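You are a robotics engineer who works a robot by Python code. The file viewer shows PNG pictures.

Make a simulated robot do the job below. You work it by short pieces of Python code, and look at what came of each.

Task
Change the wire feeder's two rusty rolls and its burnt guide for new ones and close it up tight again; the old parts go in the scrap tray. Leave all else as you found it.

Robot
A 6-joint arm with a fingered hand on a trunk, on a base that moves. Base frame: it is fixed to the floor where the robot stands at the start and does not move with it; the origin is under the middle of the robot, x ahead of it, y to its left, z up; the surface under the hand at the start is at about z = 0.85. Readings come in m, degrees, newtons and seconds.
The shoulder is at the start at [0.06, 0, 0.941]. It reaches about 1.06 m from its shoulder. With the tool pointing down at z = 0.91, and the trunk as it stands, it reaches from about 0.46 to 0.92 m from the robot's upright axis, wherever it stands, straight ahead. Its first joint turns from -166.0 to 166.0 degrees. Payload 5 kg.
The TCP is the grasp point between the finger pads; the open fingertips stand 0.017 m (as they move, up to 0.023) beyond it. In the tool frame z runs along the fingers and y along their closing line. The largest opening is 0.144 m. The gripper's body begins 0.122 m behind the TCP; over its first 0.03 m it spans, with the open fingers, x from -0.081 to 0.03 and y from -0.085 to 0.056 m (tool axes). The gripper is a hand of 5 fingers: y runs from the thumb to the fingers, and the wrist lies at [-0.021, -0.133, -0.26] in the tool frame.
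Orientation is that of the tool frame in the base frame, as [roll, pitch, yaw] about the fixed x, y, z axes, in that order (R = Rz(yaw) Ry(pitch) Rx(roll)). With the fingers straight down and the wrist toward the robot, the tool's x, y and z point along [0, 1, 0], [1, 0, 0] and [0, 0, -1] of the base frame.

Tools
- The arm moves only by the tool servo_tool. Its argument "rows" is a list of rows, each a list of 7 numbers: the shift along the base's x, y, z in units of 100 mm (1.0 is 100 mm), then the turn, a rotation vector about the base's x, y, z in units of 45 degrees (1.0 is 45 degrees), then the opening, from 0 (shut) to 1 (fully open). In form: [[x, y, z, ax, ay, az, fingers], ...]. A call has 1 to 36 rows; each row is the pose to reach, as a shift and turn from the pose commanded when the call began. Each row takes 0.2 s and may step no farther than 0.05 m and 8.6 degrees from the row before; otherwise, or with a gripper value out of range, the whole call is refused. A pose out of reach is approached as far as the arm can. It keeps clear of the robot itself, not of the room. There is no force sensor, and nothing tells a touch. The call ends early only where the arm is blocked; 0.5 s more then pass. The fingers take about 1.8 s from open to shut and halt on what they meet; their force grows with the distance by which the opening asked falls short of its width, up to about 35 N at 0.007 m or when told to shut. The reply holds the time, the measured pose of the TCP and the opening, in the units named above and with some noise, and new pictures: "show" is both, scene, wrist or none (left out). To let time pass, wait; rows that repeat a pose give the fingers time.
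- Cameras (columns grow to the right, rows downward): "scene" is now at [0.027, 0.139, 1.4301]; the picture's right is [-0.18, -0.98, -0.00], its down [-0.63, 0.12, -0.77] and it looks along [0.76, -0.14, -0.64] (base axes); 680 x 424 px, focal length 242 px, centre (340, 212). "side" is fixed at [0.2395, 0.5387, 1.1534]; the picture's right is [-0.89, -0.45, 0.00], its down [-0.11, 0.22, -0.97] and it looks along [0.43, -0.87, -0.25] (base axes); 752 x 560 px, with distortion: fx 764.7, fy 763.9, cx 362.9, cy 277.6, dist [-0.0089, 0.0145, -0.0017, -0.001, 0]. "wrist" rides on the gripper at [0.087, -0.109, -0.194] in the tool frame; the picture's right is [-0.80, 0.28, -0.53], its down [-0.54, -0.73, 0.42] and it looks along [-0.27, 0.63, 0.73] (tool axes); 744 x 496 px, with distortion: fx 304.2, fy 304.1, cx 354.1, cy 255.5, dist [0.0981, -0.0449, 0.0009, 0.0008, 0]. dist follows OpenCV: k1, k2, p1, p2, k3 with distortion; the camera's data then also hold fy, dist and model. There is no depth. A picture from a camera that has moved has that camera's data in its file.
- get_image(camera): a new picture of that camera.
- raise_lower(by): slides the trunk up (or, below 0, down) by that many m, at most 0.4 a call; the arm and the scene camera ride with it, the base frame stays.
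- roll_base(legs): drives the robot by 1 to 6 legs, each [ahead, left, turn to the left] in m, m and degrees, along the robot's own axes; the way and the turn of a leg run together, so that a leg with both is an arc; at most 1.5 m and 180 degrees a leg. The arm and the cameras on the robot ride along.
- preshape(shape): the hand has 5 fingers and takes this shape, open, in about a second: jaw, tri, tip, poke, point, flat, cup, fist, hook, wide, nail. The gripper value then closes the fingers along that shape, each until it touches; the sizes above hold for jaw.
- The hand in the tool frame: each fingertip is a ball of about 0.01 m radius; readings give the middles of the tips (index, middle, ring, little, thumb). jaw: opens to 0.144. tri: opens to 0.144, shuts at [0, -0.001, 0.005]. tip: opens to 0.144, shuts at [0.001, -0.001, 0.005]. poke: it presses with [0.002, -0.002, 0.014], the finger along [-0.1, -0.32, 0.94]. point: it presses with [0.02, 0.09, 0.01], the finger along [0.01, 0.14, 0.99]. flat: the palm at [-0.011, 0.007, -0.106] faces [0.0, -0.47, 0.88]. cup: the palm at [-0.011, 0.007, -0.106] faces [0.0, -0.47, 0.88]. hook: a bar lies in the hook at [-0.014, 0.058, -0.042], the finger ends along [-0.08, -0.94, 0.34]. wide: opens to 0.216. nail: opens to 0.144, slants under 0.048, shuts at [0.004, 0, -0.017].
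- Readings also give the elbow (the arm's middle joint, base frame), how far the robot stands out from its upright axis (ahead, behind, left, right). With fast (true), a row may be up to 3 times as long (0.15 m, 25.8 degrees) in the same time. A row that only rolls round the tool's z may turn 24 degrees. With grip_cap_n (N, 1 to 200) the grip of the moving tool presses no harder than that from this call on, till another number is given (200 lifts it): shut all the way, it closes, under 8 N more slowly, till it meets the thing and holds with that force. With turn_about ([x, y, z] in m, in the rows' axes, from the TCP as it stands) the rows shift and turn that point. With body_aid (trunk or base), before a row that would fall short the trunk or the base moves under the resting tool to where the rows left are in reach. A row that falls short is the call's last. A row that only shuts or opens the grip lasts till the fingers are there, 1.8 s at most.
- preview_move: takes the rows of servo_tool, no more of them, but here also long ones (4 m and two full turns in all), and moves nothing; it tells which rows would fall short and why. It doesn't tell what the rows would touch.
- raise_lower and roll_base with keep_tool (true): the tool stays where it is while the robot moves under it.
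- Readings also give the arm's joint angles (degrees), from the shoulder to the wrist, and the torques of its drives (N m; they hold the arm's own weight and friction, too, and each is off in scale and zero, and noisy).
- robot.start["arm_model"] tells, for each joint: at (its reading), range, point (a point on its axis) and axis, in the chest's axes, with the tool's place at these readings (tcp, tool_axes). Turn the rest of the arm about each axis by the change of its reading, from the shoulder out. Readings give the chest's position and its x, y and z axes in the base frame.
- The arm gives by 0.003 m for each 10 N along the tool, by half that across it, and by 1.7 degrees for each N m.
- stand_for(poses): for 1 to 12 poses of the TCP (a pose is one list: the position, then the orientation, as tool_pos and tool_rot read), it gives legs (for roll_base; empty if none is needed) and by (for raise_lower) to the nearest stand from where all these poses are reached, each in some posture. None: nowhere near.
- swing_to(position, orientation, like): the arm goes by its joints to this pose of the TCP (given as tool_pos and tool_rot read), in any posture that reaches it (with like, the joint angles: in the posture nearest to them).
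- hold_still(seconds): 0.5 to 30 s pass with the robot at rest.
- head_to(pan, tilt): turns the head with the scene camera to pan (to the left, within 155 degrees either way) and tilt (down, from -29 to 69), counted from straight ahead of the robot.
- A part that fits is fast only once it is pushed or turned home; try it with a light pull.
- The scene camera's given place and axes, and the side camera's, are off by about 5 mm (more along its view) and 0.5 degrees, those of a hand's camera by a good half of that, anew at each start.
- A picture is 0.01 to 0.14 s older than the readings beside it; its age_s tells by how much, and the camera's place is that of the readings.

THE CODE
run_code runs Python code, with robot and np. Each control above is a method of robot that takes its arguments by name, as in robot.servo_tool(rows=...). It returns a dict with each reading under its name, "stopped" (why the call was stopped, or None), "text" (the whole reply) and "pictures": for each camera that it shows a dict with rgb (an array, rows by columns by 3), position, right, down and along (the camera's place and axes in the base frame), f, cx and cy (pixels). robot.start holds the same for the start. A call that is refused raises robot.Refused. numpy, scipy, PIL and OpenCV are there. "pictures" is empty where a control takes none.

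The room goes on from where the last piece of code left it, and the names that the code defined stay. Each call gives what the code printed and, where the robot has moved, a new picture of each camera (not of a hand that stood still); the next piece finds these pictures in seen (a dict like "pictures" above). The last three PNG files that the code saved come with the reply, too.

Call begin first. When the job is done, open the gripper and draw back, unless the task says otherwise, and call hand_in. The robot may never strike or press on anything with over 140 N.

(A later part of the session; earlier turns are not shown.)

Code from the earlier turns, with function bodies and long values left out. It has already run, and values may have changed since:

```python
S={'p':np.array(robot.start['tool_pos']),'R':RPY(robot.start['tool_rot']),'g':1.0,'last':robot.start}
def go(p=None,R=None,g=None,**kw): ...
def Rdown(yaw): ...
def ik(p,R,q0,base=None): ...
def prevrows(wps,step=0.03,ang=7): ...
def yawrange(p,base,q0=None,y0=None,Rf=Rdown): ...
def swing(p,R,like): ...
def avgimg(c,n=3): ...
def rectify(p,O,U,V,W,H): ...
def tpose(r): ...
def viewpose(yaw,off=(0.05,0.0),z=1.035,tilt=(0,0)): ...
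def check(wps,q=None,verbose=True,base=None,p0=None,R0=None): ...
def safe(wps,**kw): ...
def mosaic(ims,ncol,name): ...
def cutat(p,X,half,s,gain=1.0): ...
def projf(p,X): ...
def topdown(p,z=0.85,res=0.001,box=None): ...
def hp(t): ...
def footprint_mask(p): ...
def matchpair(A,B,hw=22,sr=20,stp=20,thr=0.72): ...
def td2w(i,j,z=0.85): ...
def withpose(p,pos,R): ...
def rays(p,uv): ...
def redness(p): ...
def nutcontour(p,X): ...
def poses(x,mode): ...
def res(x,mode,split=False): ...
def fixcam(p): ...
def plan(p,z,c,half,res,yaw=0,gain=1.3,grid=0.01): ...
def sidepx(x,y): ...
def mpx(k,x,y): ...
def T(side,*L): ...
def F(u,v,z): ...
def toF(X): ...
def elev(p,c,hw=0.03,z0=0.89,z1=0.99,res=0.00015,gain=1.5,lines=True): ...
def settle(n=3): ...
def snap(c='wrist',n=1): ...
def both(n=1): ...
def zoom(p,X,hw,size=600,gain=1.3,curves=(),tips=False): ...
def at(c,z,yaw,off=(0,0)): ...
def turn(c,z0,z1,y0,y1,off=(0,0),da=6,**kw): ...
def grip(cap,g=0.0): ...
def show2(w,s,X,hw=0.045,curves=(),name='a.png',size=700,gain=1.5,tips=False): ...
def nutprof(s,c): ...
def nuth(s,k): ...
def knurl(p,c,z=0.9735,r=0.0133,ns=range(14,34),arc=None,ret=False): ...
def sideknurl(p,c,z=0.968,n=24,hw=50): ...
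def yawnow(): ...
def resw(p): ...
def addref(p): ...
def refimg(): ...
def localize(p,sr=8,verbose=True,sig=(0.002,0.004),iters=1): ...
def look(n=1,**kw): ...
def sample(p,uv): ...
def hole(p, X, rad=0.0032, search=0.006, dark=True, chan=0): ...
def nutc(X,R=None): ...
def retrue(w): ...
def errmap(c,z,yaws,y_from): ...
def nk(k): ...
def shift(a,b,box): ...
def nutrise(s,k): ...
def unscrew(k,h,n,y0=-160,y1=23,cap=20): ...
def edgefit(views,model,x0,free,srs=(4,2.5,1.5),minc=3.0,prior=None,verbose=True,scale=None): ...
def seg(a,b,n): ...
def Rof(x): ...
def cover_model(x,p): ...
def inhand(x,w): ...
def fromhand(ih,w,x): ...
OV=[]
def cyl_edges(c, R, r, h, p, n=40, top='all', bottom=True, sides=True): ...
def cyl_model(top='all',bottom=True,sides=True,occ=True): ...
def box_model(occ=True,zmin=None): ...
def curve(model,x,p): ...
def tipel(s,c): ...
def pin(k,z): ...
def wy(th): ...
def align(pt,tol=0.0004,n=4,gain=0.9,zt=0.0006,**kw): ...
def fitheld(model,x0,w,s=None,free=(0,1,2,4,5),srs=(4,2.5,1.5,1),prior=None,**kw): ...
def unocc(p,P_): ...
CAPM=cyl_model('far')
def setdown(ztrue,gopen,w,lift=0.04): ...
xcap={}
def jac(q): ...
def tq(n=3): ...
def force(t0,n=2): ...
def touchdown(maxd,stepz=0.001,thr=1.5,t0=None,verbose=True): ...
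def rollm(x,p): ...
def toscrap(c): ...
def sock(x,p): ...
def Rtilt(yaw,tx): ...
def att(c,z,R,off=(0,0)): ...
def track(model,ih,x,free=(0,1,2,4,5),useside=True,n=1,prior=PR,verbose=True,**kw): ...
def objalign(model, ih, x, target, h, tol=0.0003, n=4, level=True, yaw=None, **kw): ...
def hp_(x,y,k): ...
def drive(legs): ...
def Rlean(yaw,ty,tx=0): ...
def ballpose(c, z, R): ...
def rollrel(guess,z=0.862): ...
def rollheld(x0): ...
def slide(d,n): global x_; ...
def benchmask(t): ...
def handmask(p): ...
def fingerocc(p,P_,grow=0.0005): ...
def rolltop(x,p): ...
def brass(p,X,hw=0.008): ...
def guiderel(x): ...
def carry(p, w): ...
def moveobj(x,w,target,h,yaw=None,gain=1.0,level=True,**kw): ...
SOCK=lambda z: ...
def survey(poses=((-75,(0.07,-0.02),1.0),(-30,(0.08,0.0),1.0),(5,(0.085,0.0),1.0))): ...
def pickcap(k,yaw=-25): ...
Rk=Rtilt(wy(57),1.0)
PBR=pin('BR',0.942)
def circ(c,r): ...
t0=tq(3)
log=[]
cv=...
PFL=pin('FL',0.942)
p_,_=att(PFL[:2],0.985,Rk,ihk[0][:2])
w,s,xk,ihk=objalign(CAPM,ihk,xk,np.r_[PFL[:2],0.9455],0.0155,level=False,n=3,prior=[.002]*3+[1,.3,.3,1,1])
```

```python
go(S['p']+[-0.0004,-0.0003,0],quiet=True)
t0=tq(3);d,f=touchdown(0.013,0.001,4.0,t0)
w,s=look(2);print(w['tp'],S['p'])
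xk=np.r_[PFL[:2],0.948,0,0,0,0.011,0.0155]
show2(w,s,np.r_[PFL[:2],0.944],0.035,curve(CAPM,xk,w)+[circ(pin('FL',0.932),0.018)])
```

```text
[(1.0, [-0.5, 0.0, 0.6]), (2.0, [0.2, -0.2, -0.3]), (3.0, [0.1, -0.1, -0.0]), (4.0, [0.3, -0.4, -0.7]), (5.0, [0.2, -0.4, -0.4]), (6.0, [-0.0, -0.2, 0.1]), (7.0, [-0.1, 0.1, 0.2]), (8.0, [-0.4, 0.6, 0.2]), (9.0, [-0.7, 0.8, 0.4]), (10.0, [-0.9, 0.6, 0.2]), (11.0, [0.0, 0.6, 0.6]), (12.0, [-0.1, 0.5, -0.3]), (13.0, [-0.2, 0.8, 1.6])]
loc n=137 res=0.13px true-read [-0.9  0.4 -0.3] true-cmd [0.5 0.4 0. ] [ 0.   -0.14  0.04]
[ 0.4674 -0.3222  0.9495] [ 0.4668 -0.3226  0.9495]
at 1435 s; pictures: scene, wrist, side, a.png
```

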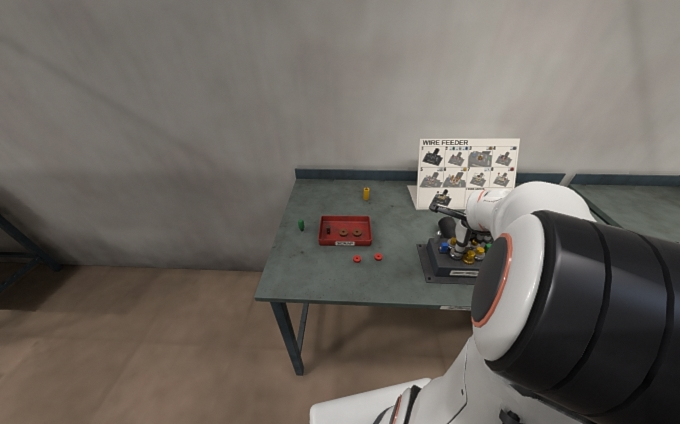

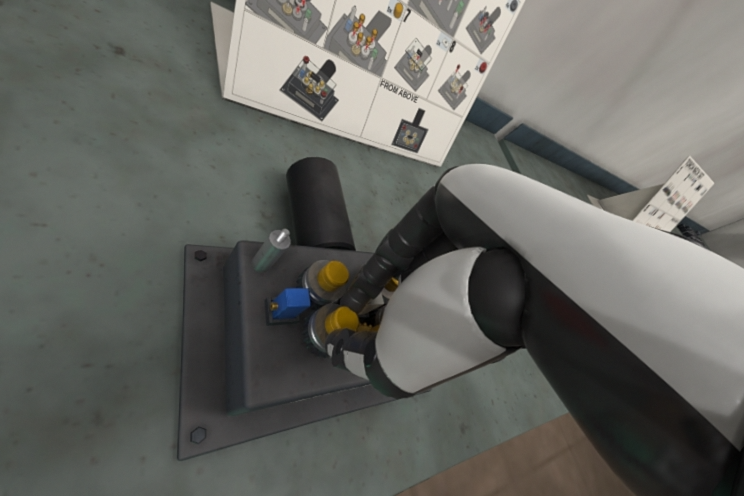

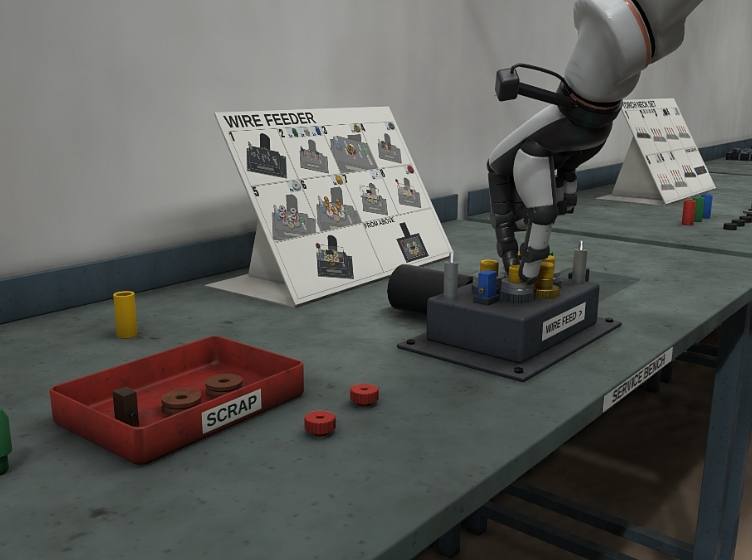

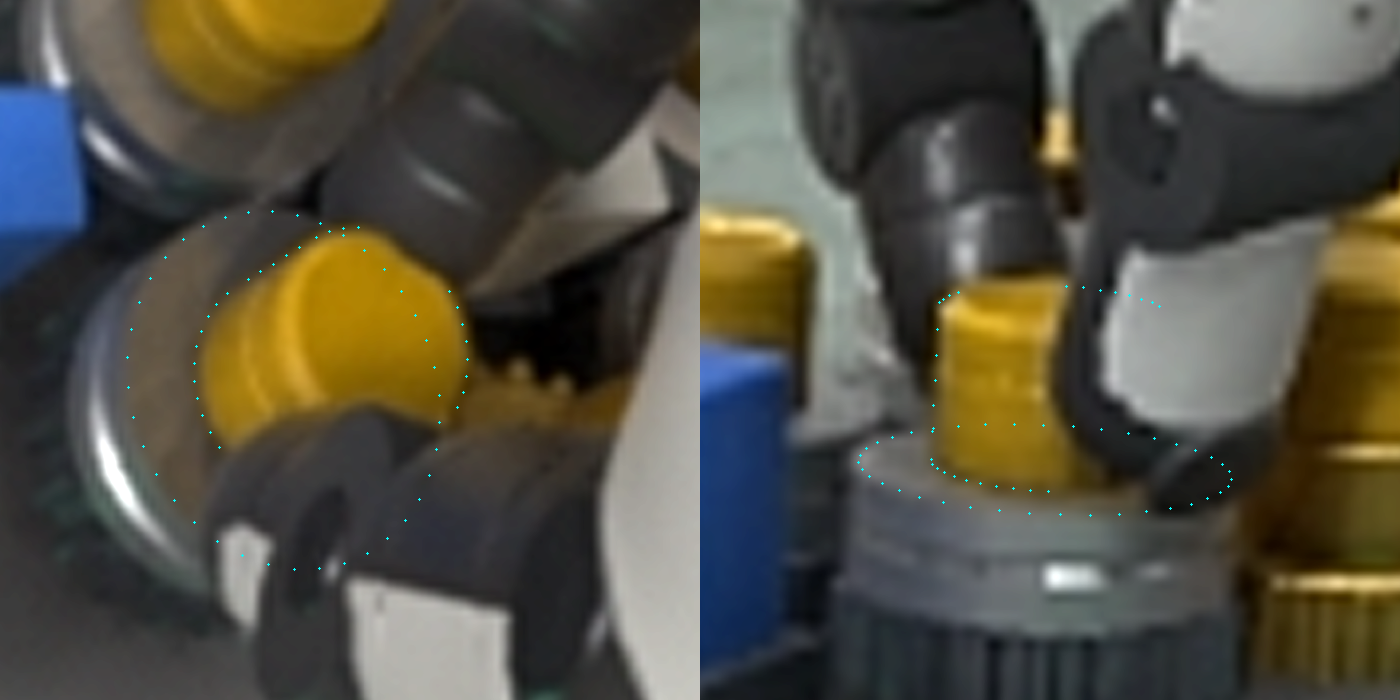

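```python
z0=S['p'][2]
d,f=touchdown(0.006,0.001,10.0,t0)
go(np.r_[S['p'][:2],z0],step=0.002,quiet=True);print(force(t0))
log=[]
for i in range(5):
    go(S['p']+[0,0,0.0007],quiet=True);f=force(t0);log.append(f.tolist())
    if f[2]<-2.5:break
print(log)
w,s=look(1);print(w['tp'],S['p'])
go(np.r_[S['p'][:2],z0-0.002],quiet=True);settle(2);go(np.r_[S['p'][:2],z0],quiet=True);go(g=0.18,quiet=True);settle(3)
go(S['p']+[0,0,0.05],step=0.006,quiet=True)
w,s=look(3)
cv=[]
for k in ['BR','BL','FR','D','FL']:
    x_=np.r_[pin(k,0.948),0,0,0,0.011,0.0155];cv+=curve(CAPM,x_,s)
mosaic([zoom(s,F(0,0,0.94),0.06,900,1.5,cv),zoom(w,F(0,0,0.94),0.07,900,1.5)],2,'b.png')
```

```text
[(1.0, [0.8, 0.5, 2.5]), (2.0, [-1.0, 1.5, 5.3]), (3.0, [-0.4, 1.2, 6.9]), (4.0, [-1.9, 1.5, 7.3]), (5.0, [-0.9, 1.8, 9.1]), (6.0, [-2.6, 2.2, 10.9])]
[-2.   1.6  2.7]
[[-1.8, 0.8, 1.7], [-1.8, 0.7, -0.5], [-1.6, 0.7, -1.3], [-1.8, 0.8, -3.6]]
loc n=131 res=0.13px true-read [-0.2  0.6  0.2] true-cmd [ 0.5  0.7 -1.8] [-0.01 -0.14  0.08]
[ 0.4674 -0.3219  0.9505] [ 0.4668 -0.3226  0.9523]
loc n=194 res=0.09px true-read [-1.5 -0.1  0.6] true-cmd [0.6 0.3 0. ] [-0.   -0.12  0.03]
at 1453 s; pictures: scene, wrist, side, b.png
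```

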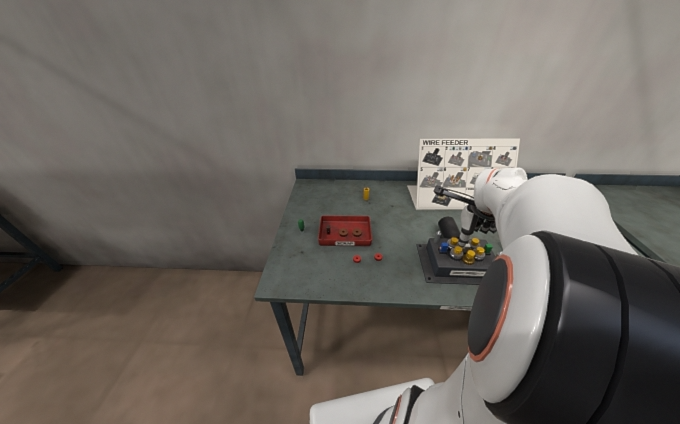

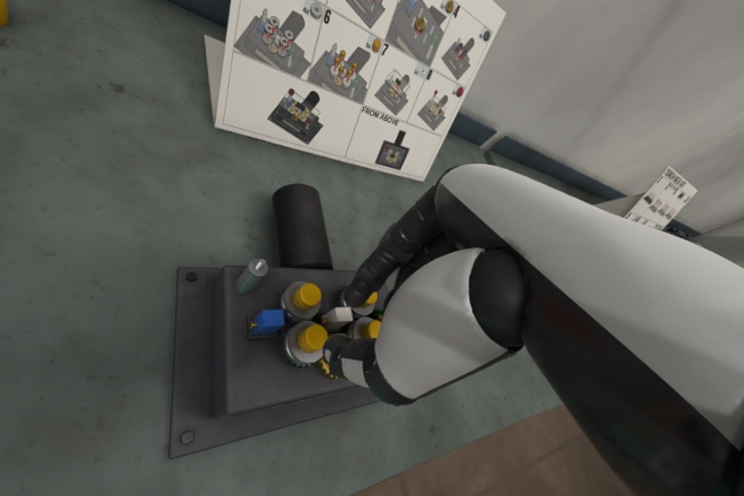

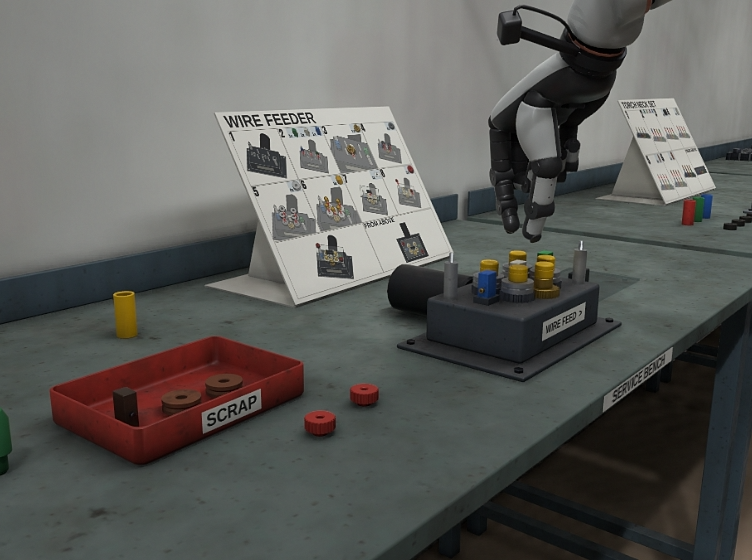

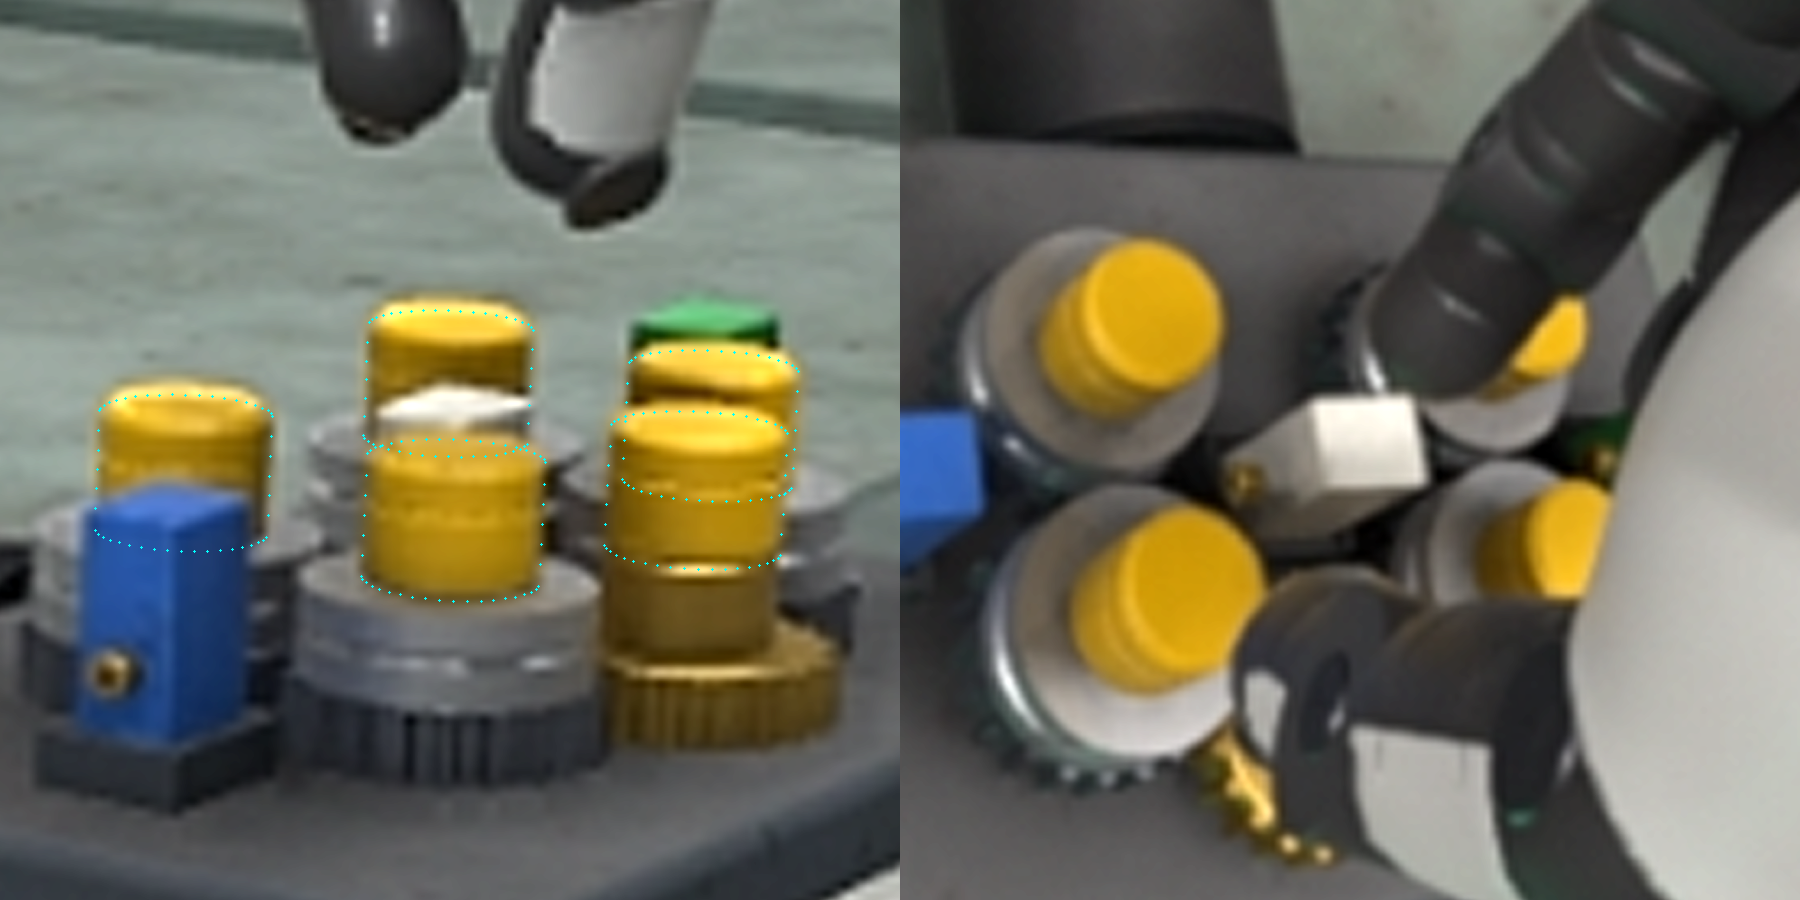

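```python
go(np.r_[S['p'][:2],1.04],quiet=True)
r=robot.preshape(shape='poke');S['g']=1;print(r['text'][:1500])
r=settle(2)
```

```text
clock: 1455.7
tool_pos: [0.4673, -0.3224, 1.041]
tool_rot: [178.9, -0.1, 43.7]
grip_width: 0.0001
shape: poke
fingertips: [[0.003, 0.0055, 0.0057], [-0.0138, -0.0046, -0.0645], [-0.0346, -0.0097, -0.0722], [-0.0565, -0.0122, -0.0823], [0.014, 0.001, -0.0542]]
joint angles: [39.2, -8.9, 0.0, 118.1, -17.8, 38.5, 2.2]
joint torques: [-0.4, -17.25, 0.0, -15.78, -0.1, -1.91, 0.1]
elbow: [0.0456, 0.0202, 1.3978]
trunk travel left (down, up): [-0.45, 0.14]
robot x, y, heading: [-0.001, 0.009, -0.5]
stands out: [0.528, 0.319, 0.319, 0.411]
chest position: [0.0005, 0.0083, 1.0407]
chest axes: [[1.0, -0.0046, -0.0003], [0.0046, 1.0, 0.0002], [0.0003, -0.0002, 1.0]]
head pan, tilt: [-10.4, 39.5]
at 1456 s; pictures: scene, wrist, side
```

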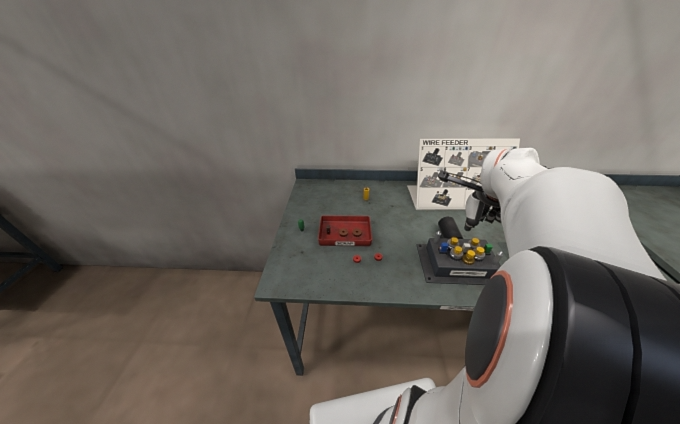

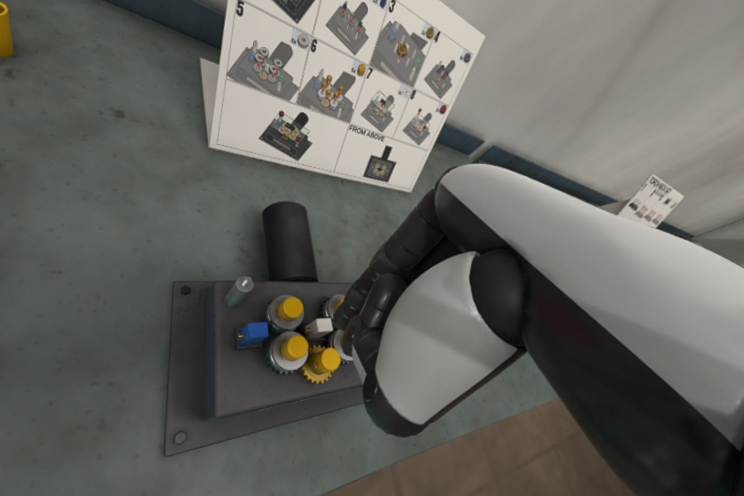

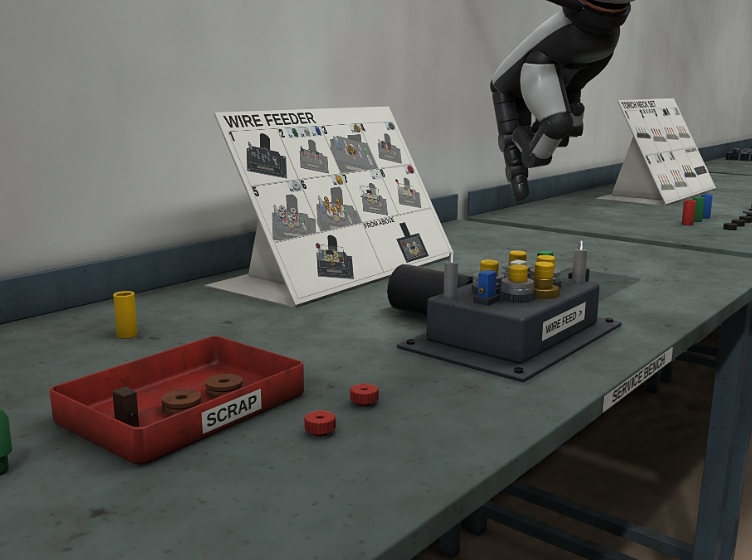

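```python
def pressat(c,ztop,fmax=13,name=None):
    p_,R_=att(c,ztop+0.035,Rk,(0.0025,0.002))
    safe([(np.r_[S['p'][:2],max(S['p'][2],0.985)],None,None),(np.r_[p_[:2],0.99],R_,None),(p_,R_,None)],quiet=True)
    p_[2]=ztop+0.021;w,s=align(p_,n=3,step=0.005)
    t0=tq(2);log=[]
    for i in range(18):
        go(S['p']-[0,0,0.001],quiet=True);f=force(t0,1);log.append((round(S['p'][2],4),f[2]))
        if f[2]>fmax or np.hypot(f[0],f[1])>8:break
    w,s=look(verbose=False);print(log,f,'true',w['tp'].round(4))
    go(S['p']+[0,0,0.03],step=0.006,quiet=True)
    return [zoom(w,np.r_[c[:2],ztop],0.035,450,1.5),zoom(s,np.r_[c[:2],ztop],0.035,450,1.5)]
im=pressat(F(0,0,0.946),0.946)
mosaic(im,2,'a.png')
```

```text
align err [ -0.4   -0.85 -13.63]
align err [-0.12  0.13 -1.85]
align err [ 0.49  0.21 -0.21]
[(np.float64(0.9661), np.float64(-0.7)), (np.float64(0.9651), np.float64(-0.3)), (np.float64(0.9641), np.float64(-0.6)), (np.float64(0.9631), np.float64(-0.7)), (np.float64(0.9621), np.float64(-0.4)), (np.float64(0.9611), np.float64(2.7)), (np.float64(0.9601), np.float64(2.5)), (np.float64(0.9591), np.float64(3.3)), (np.float64(0.9581), np.float64(6.6)), (np.float64(0.9571), np.float64(9.1)), (np.float64(0.9561), np.float64(10.2)), (np.float64(0.9551), np.float64(11.4)), (np.float64(0.9541), np.float64(9.9)), (np.float64(0.9531), np.float64(10.7)), (np.float64(0.9521), np.float64(11.0)), (np.float64(0.9511), np.float64(11.4)), (np.float64(0.9501), np.float64(12.8)), (np.float64(0.9491), np.float64(15.0))] [ 1.   3.1 15. ] true [ 0.4781 -0.3578  0.9573]
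at 1483 s; pictures: scene, wrist, side, a.png
```

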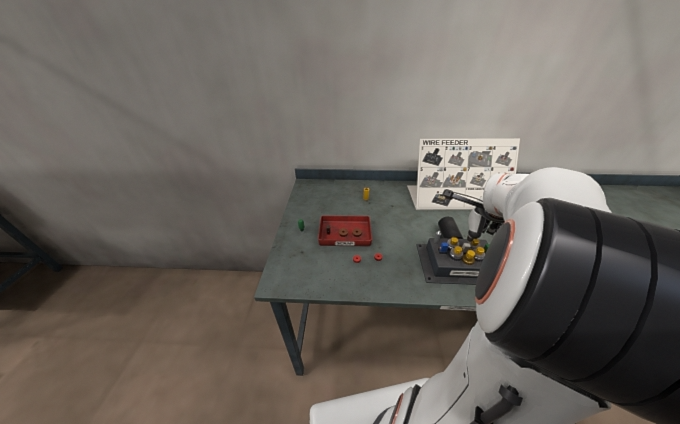

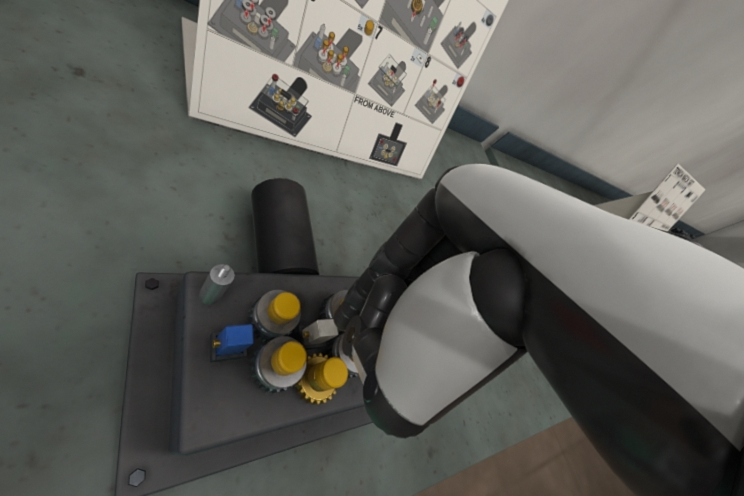

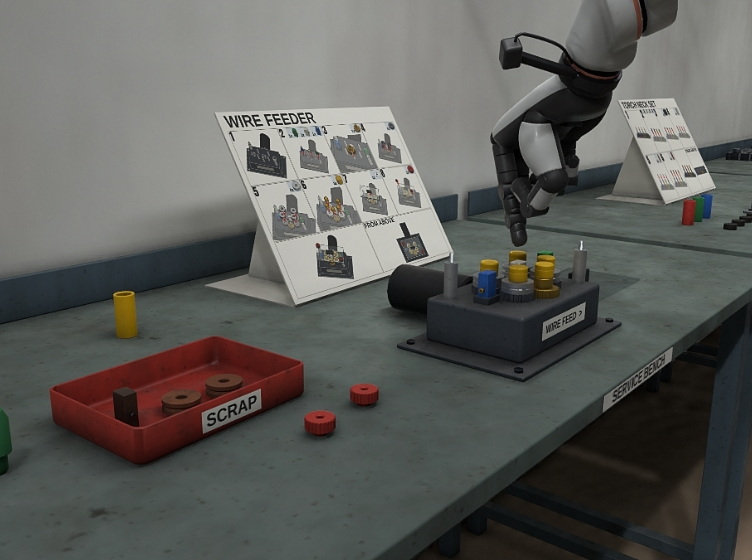

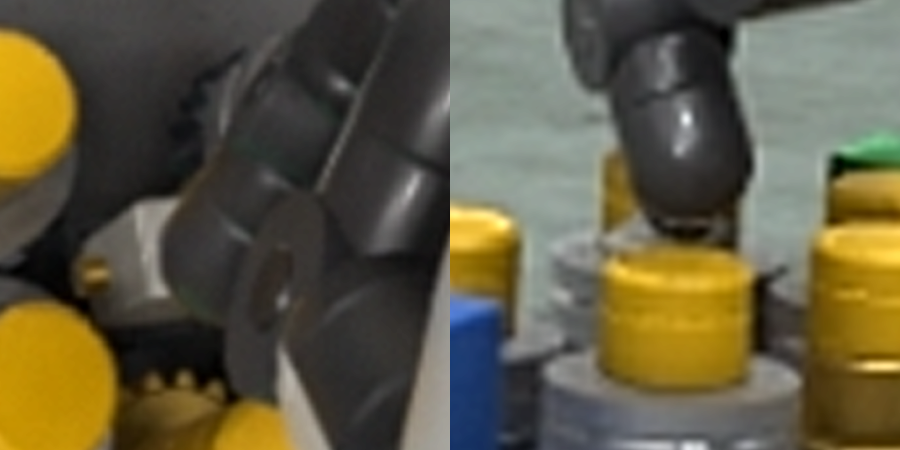

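```python
print(S['last']['fingertips'])
go(np.r_[S['p'][:2],1.0],quiet=True)
w,s=look(3)
cv=[]
for k in ['BR','BL','FR','D','FL']:
    x_=np.r_[pin(k,0.948),0,0,0,0.011,0.0155];cv+=curve(CAPM,x_,s)
mosaic([zoom(s,F(0,0,0.94),0.06,900,1.5,cv),zoom(w,F(0,0,0.94),0.07,900,1.5)],2,'b.png')
```

```text
[[0.0026, 0.0016, 0.0042], [-0.013, -0.0045, -0.0655], [-0.035, -0.0098, -0.0793], [-0.0521, -0.0116, -0.0869], [0.0076, -0.0042, -0.0581]]
loc n=163 res=0.08px true-read [-1.1 -0.5  0.2] true-cmd [ 0.9 -0.   0. ] [ 0.02 -0.08  0.05]
at 1485 s; pictures: scene, wrist, side, b.png
```

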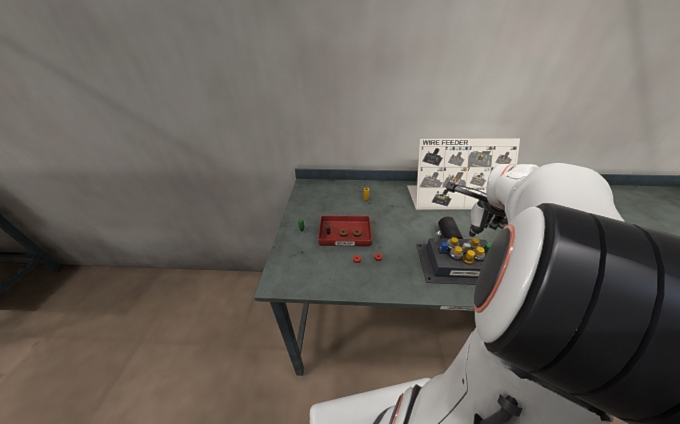

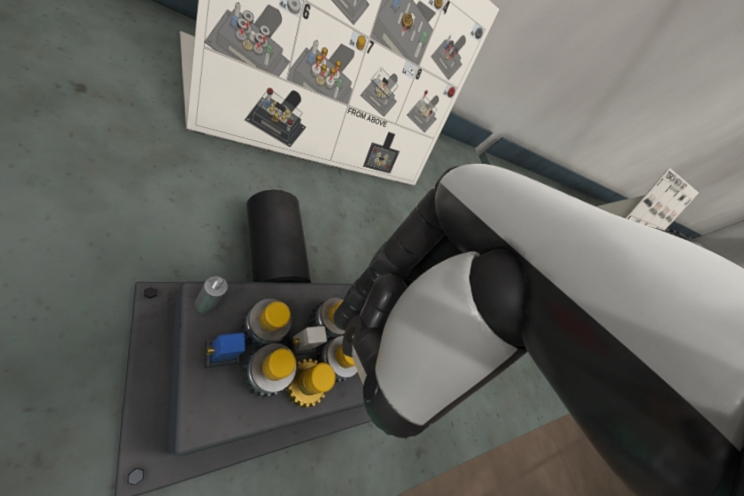

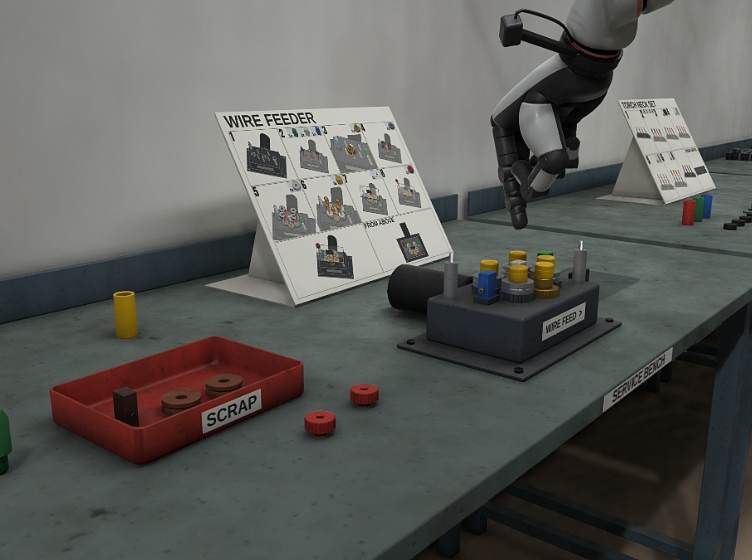

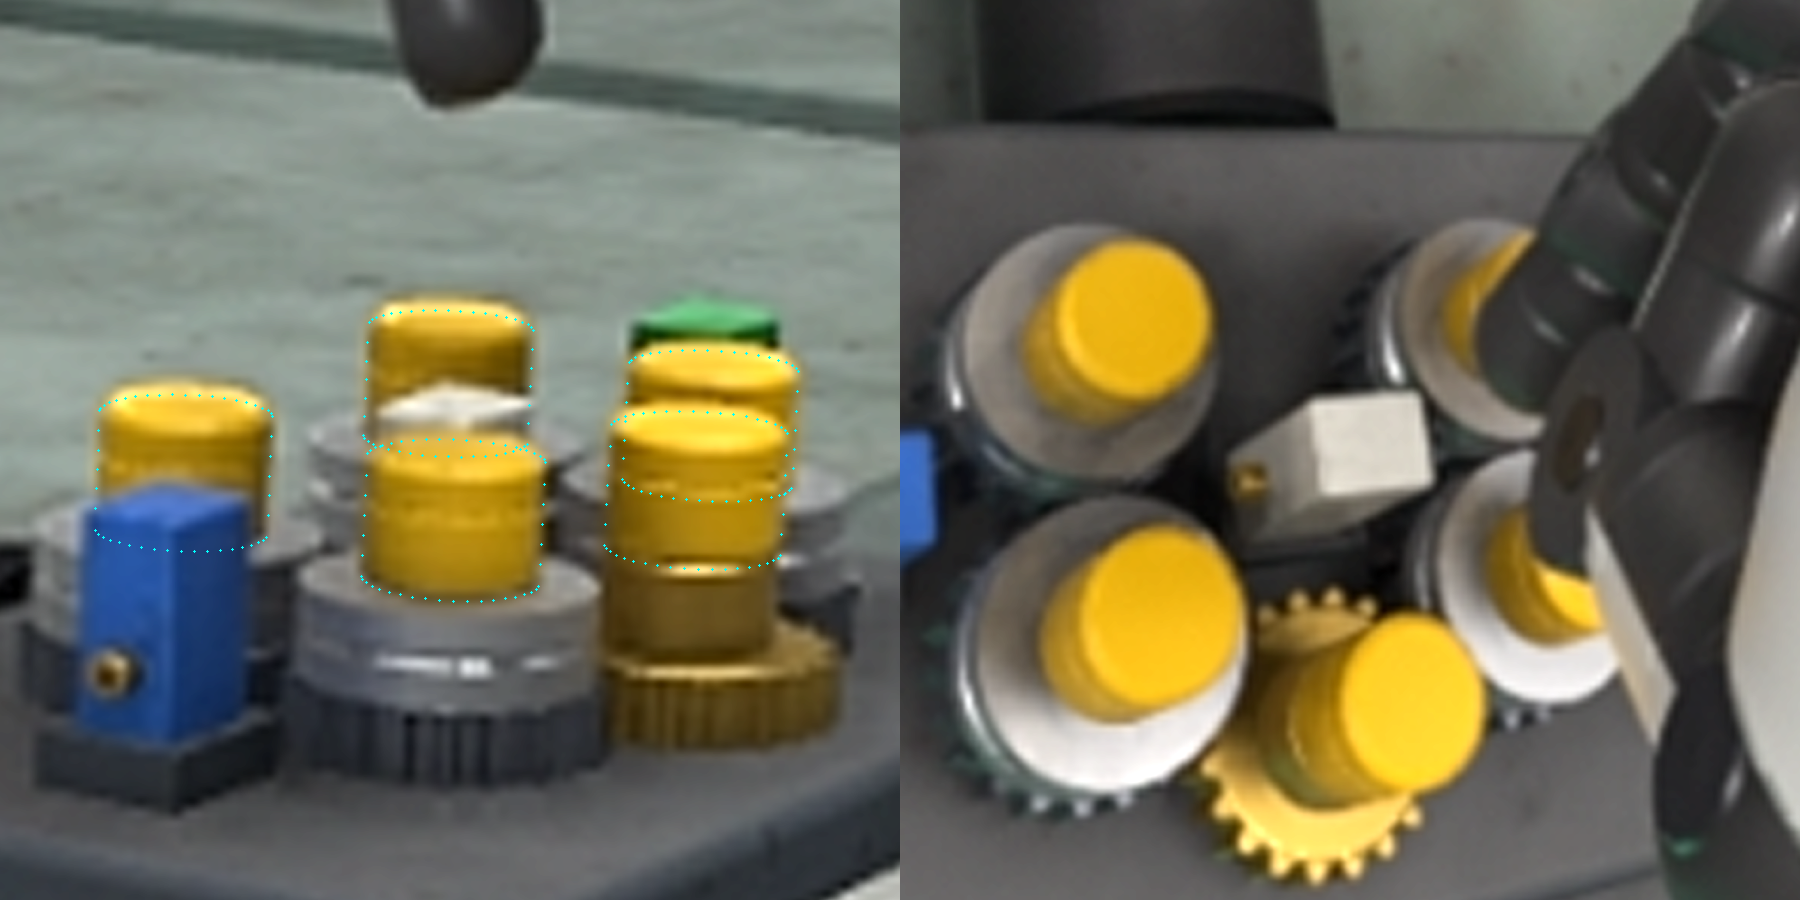

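```python
sA=s
im=pressat(pin('FL',0.948),0.948,12)+pressat(pin('BR',0.948),0.948,12)
go(np.r_[S['p'][:2],1.04],quiet=True)
w,s=look(3)
mosaic(im,4,'a.png')
mosaic([zoom(sA,F(0,0,0.94),0.06,900,1.5,cv),zoom(s,F(0,0,0.94),0.06,900,1.5,cv)],2,'b.png')
```

```text
align err [ -0.47  -0.74 -14.49]
align err [ 0.36 -0.28 -1.14]
align err [-0.32  0.18  0.05]
[(np.float64(0.9679), np.float64(-0.4)), (np.float64(0.9669), np.float64(-0.8)), (np.float64(0.9659), np.float64(-0.4)), (np.float64(0.9649), np.float64(-0.6)), (np.float64(0.9639), np.float64(2.0)), (np.float64(0.9629), np.float64(3.4)), (np.float64(0.9619), np.float64(4.2)), (np.float64(0.9609), np.float64(9.6)), (np.float64(0.9599), np.float64(9.0)), (np.float64(0.9589), np.float64(8.1)), (np.float64(0.9579), np.float64(11.9)), (np.float64(0.9569), np.float64(13.9))] [-2.2 -0.1 13.9] true [ 0.4659 -0.3213  0.9646]
align err [ -0.45  -0.67 -13.62]
align err [ 0.07  0.54 -1.49]
align err [-0.69 -0.02  0.39]
[(np.float64(0.9684), np.float64(-0.7)), (np.float64(0.9674), np.float64(-0.4)), (np.float64(0.9664), np.float64(-0.3)), (np.float64(0.9654), np.float64(1.0)), (np.float64(0.9644), np.float64(0.3)), (np.float64(0.9634), np.float64(3.6)), (np.float64(0.9624), np.float64(5.8)), (np.float64(0.9614), np.float64(7.1)), (np.float64(0.9604), np.float64(6.2)), (np.float64(0.9594), np.float64(5.2)), (np.float64(0.9584), np.float64(0.8)), (np.float64(0.9574), np.float64(2.6)), (np.float64(0.9564), np.float64(2.8)), (np.float64(0.9554), np.float64(5.1)), (np.float64(0.9544), np.float64(6.4)), (np.float64(0.9534), np.float64(8.3)), (np.float64(0.9524), np.float64(9.1)), (np.float64(0.9514), np.float64(10.0))] [-1.2  3.5 10. ] true [ 0.4882 -0.3946  0.9568]
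loc n=172 res=0.08px true-read [1.3 0.3 0.6] true-cmd [0.4 1.2 0. ] [-0.   -0.05  0.02]
at 1532 s; pictures: scene, wrist, side, a.png, b.png
```

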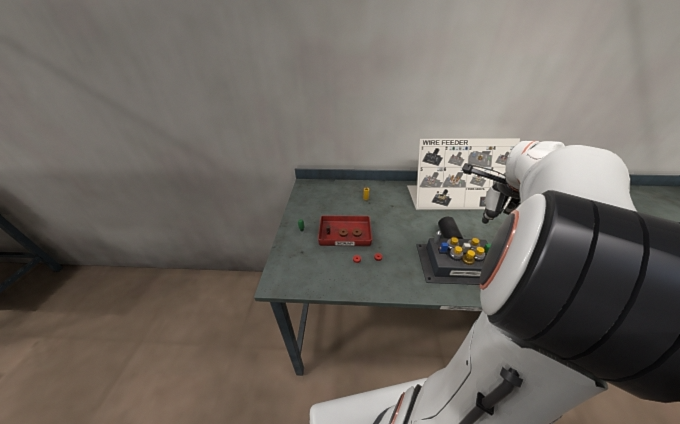

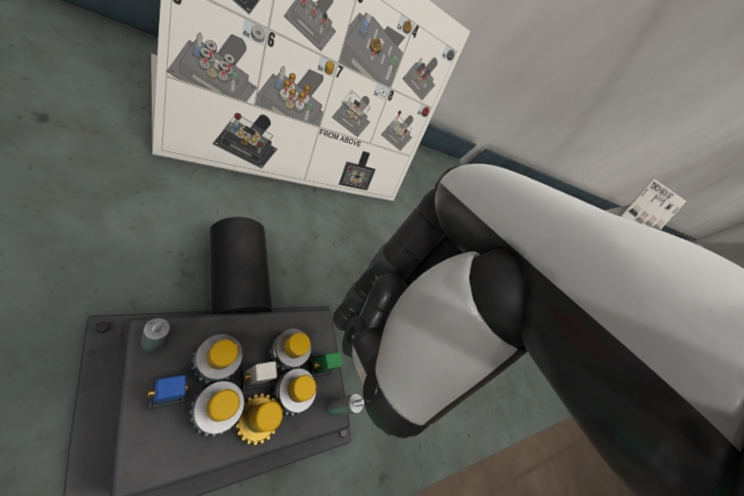

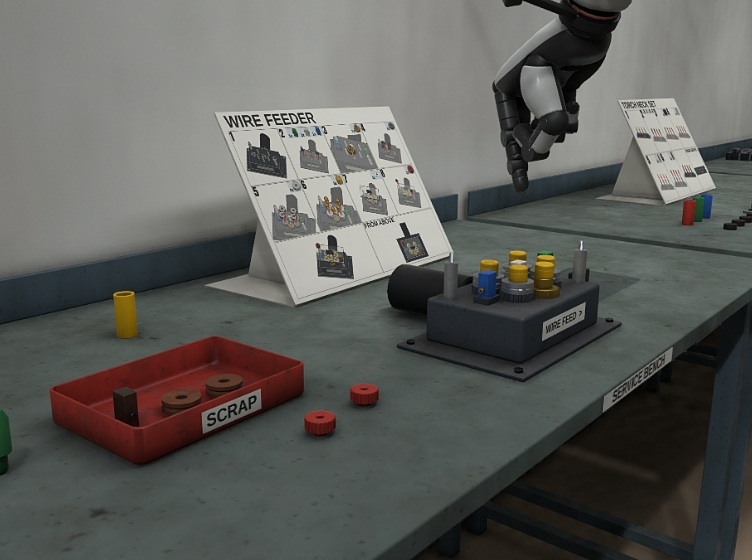

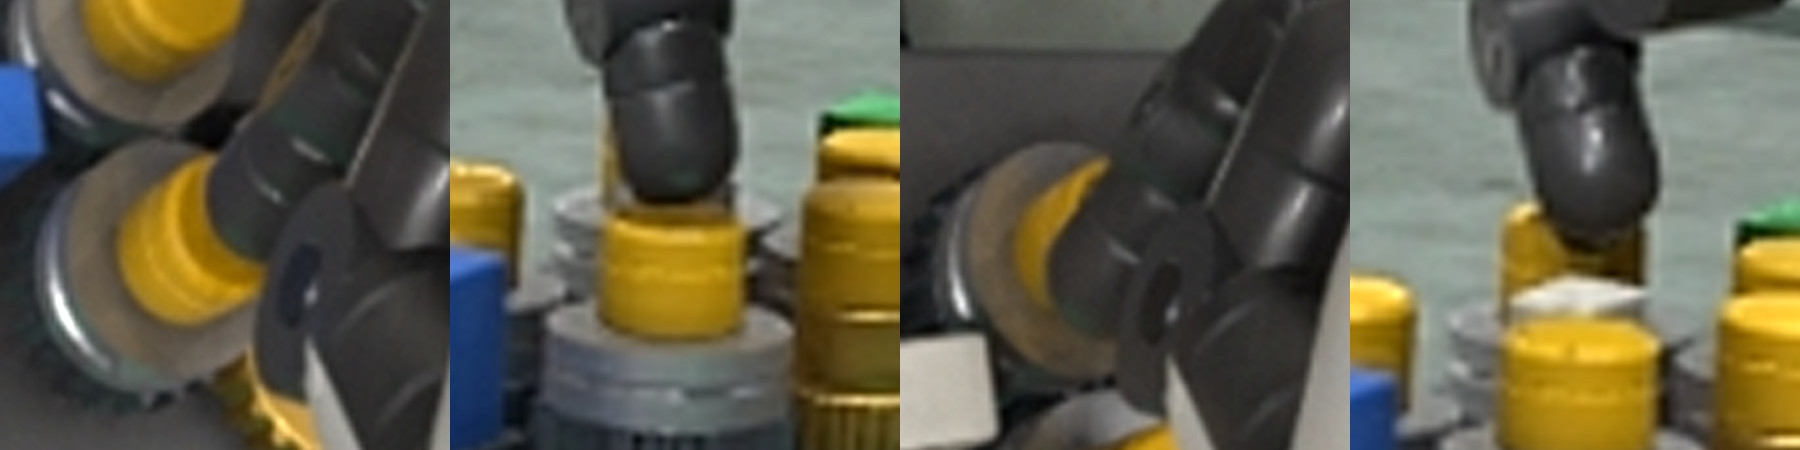

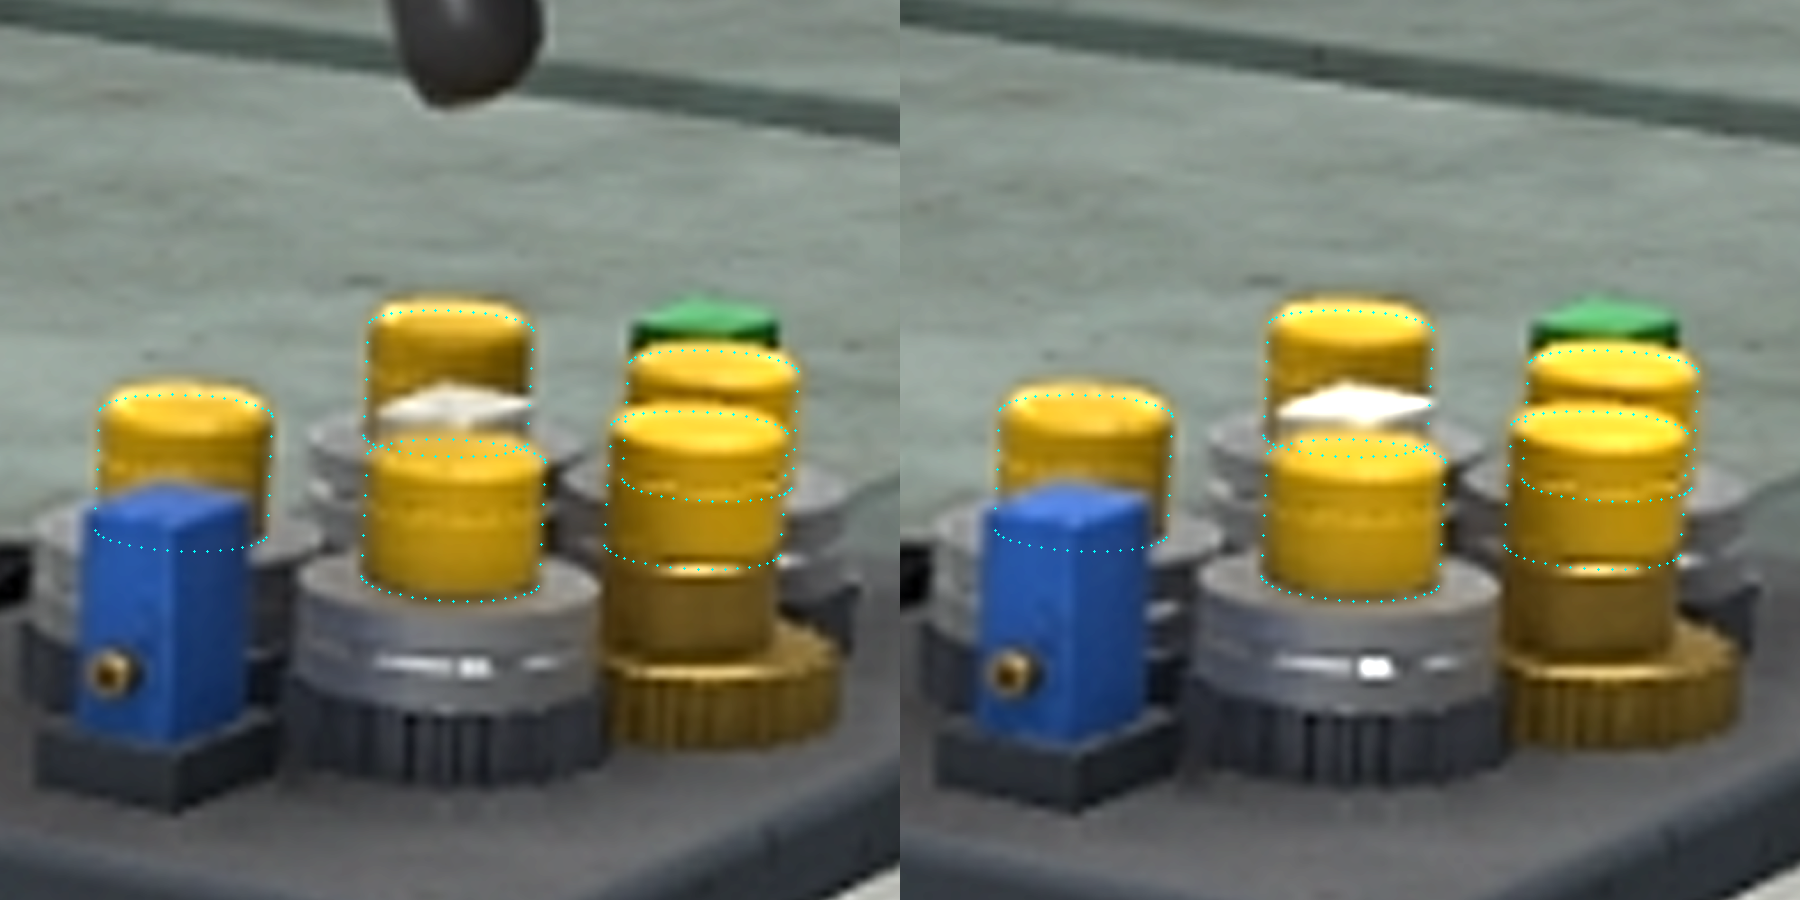

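```python
robot.preshape(shape='tri');S['g']=1;go(g=0.3,quiet=True)
RV2,s=survey()
print(len(OV))
mosaic([zoom(v,F(0,0,0.935),0.085,620,1.5) for v in OV[:3]]+[zoom(v,F(0,0,0.935),0.085,620,1.5) for v in RV2],3,'a.png')
```

```text
4
at 1542 s; pictures: scene, wrist, side, a.png
```

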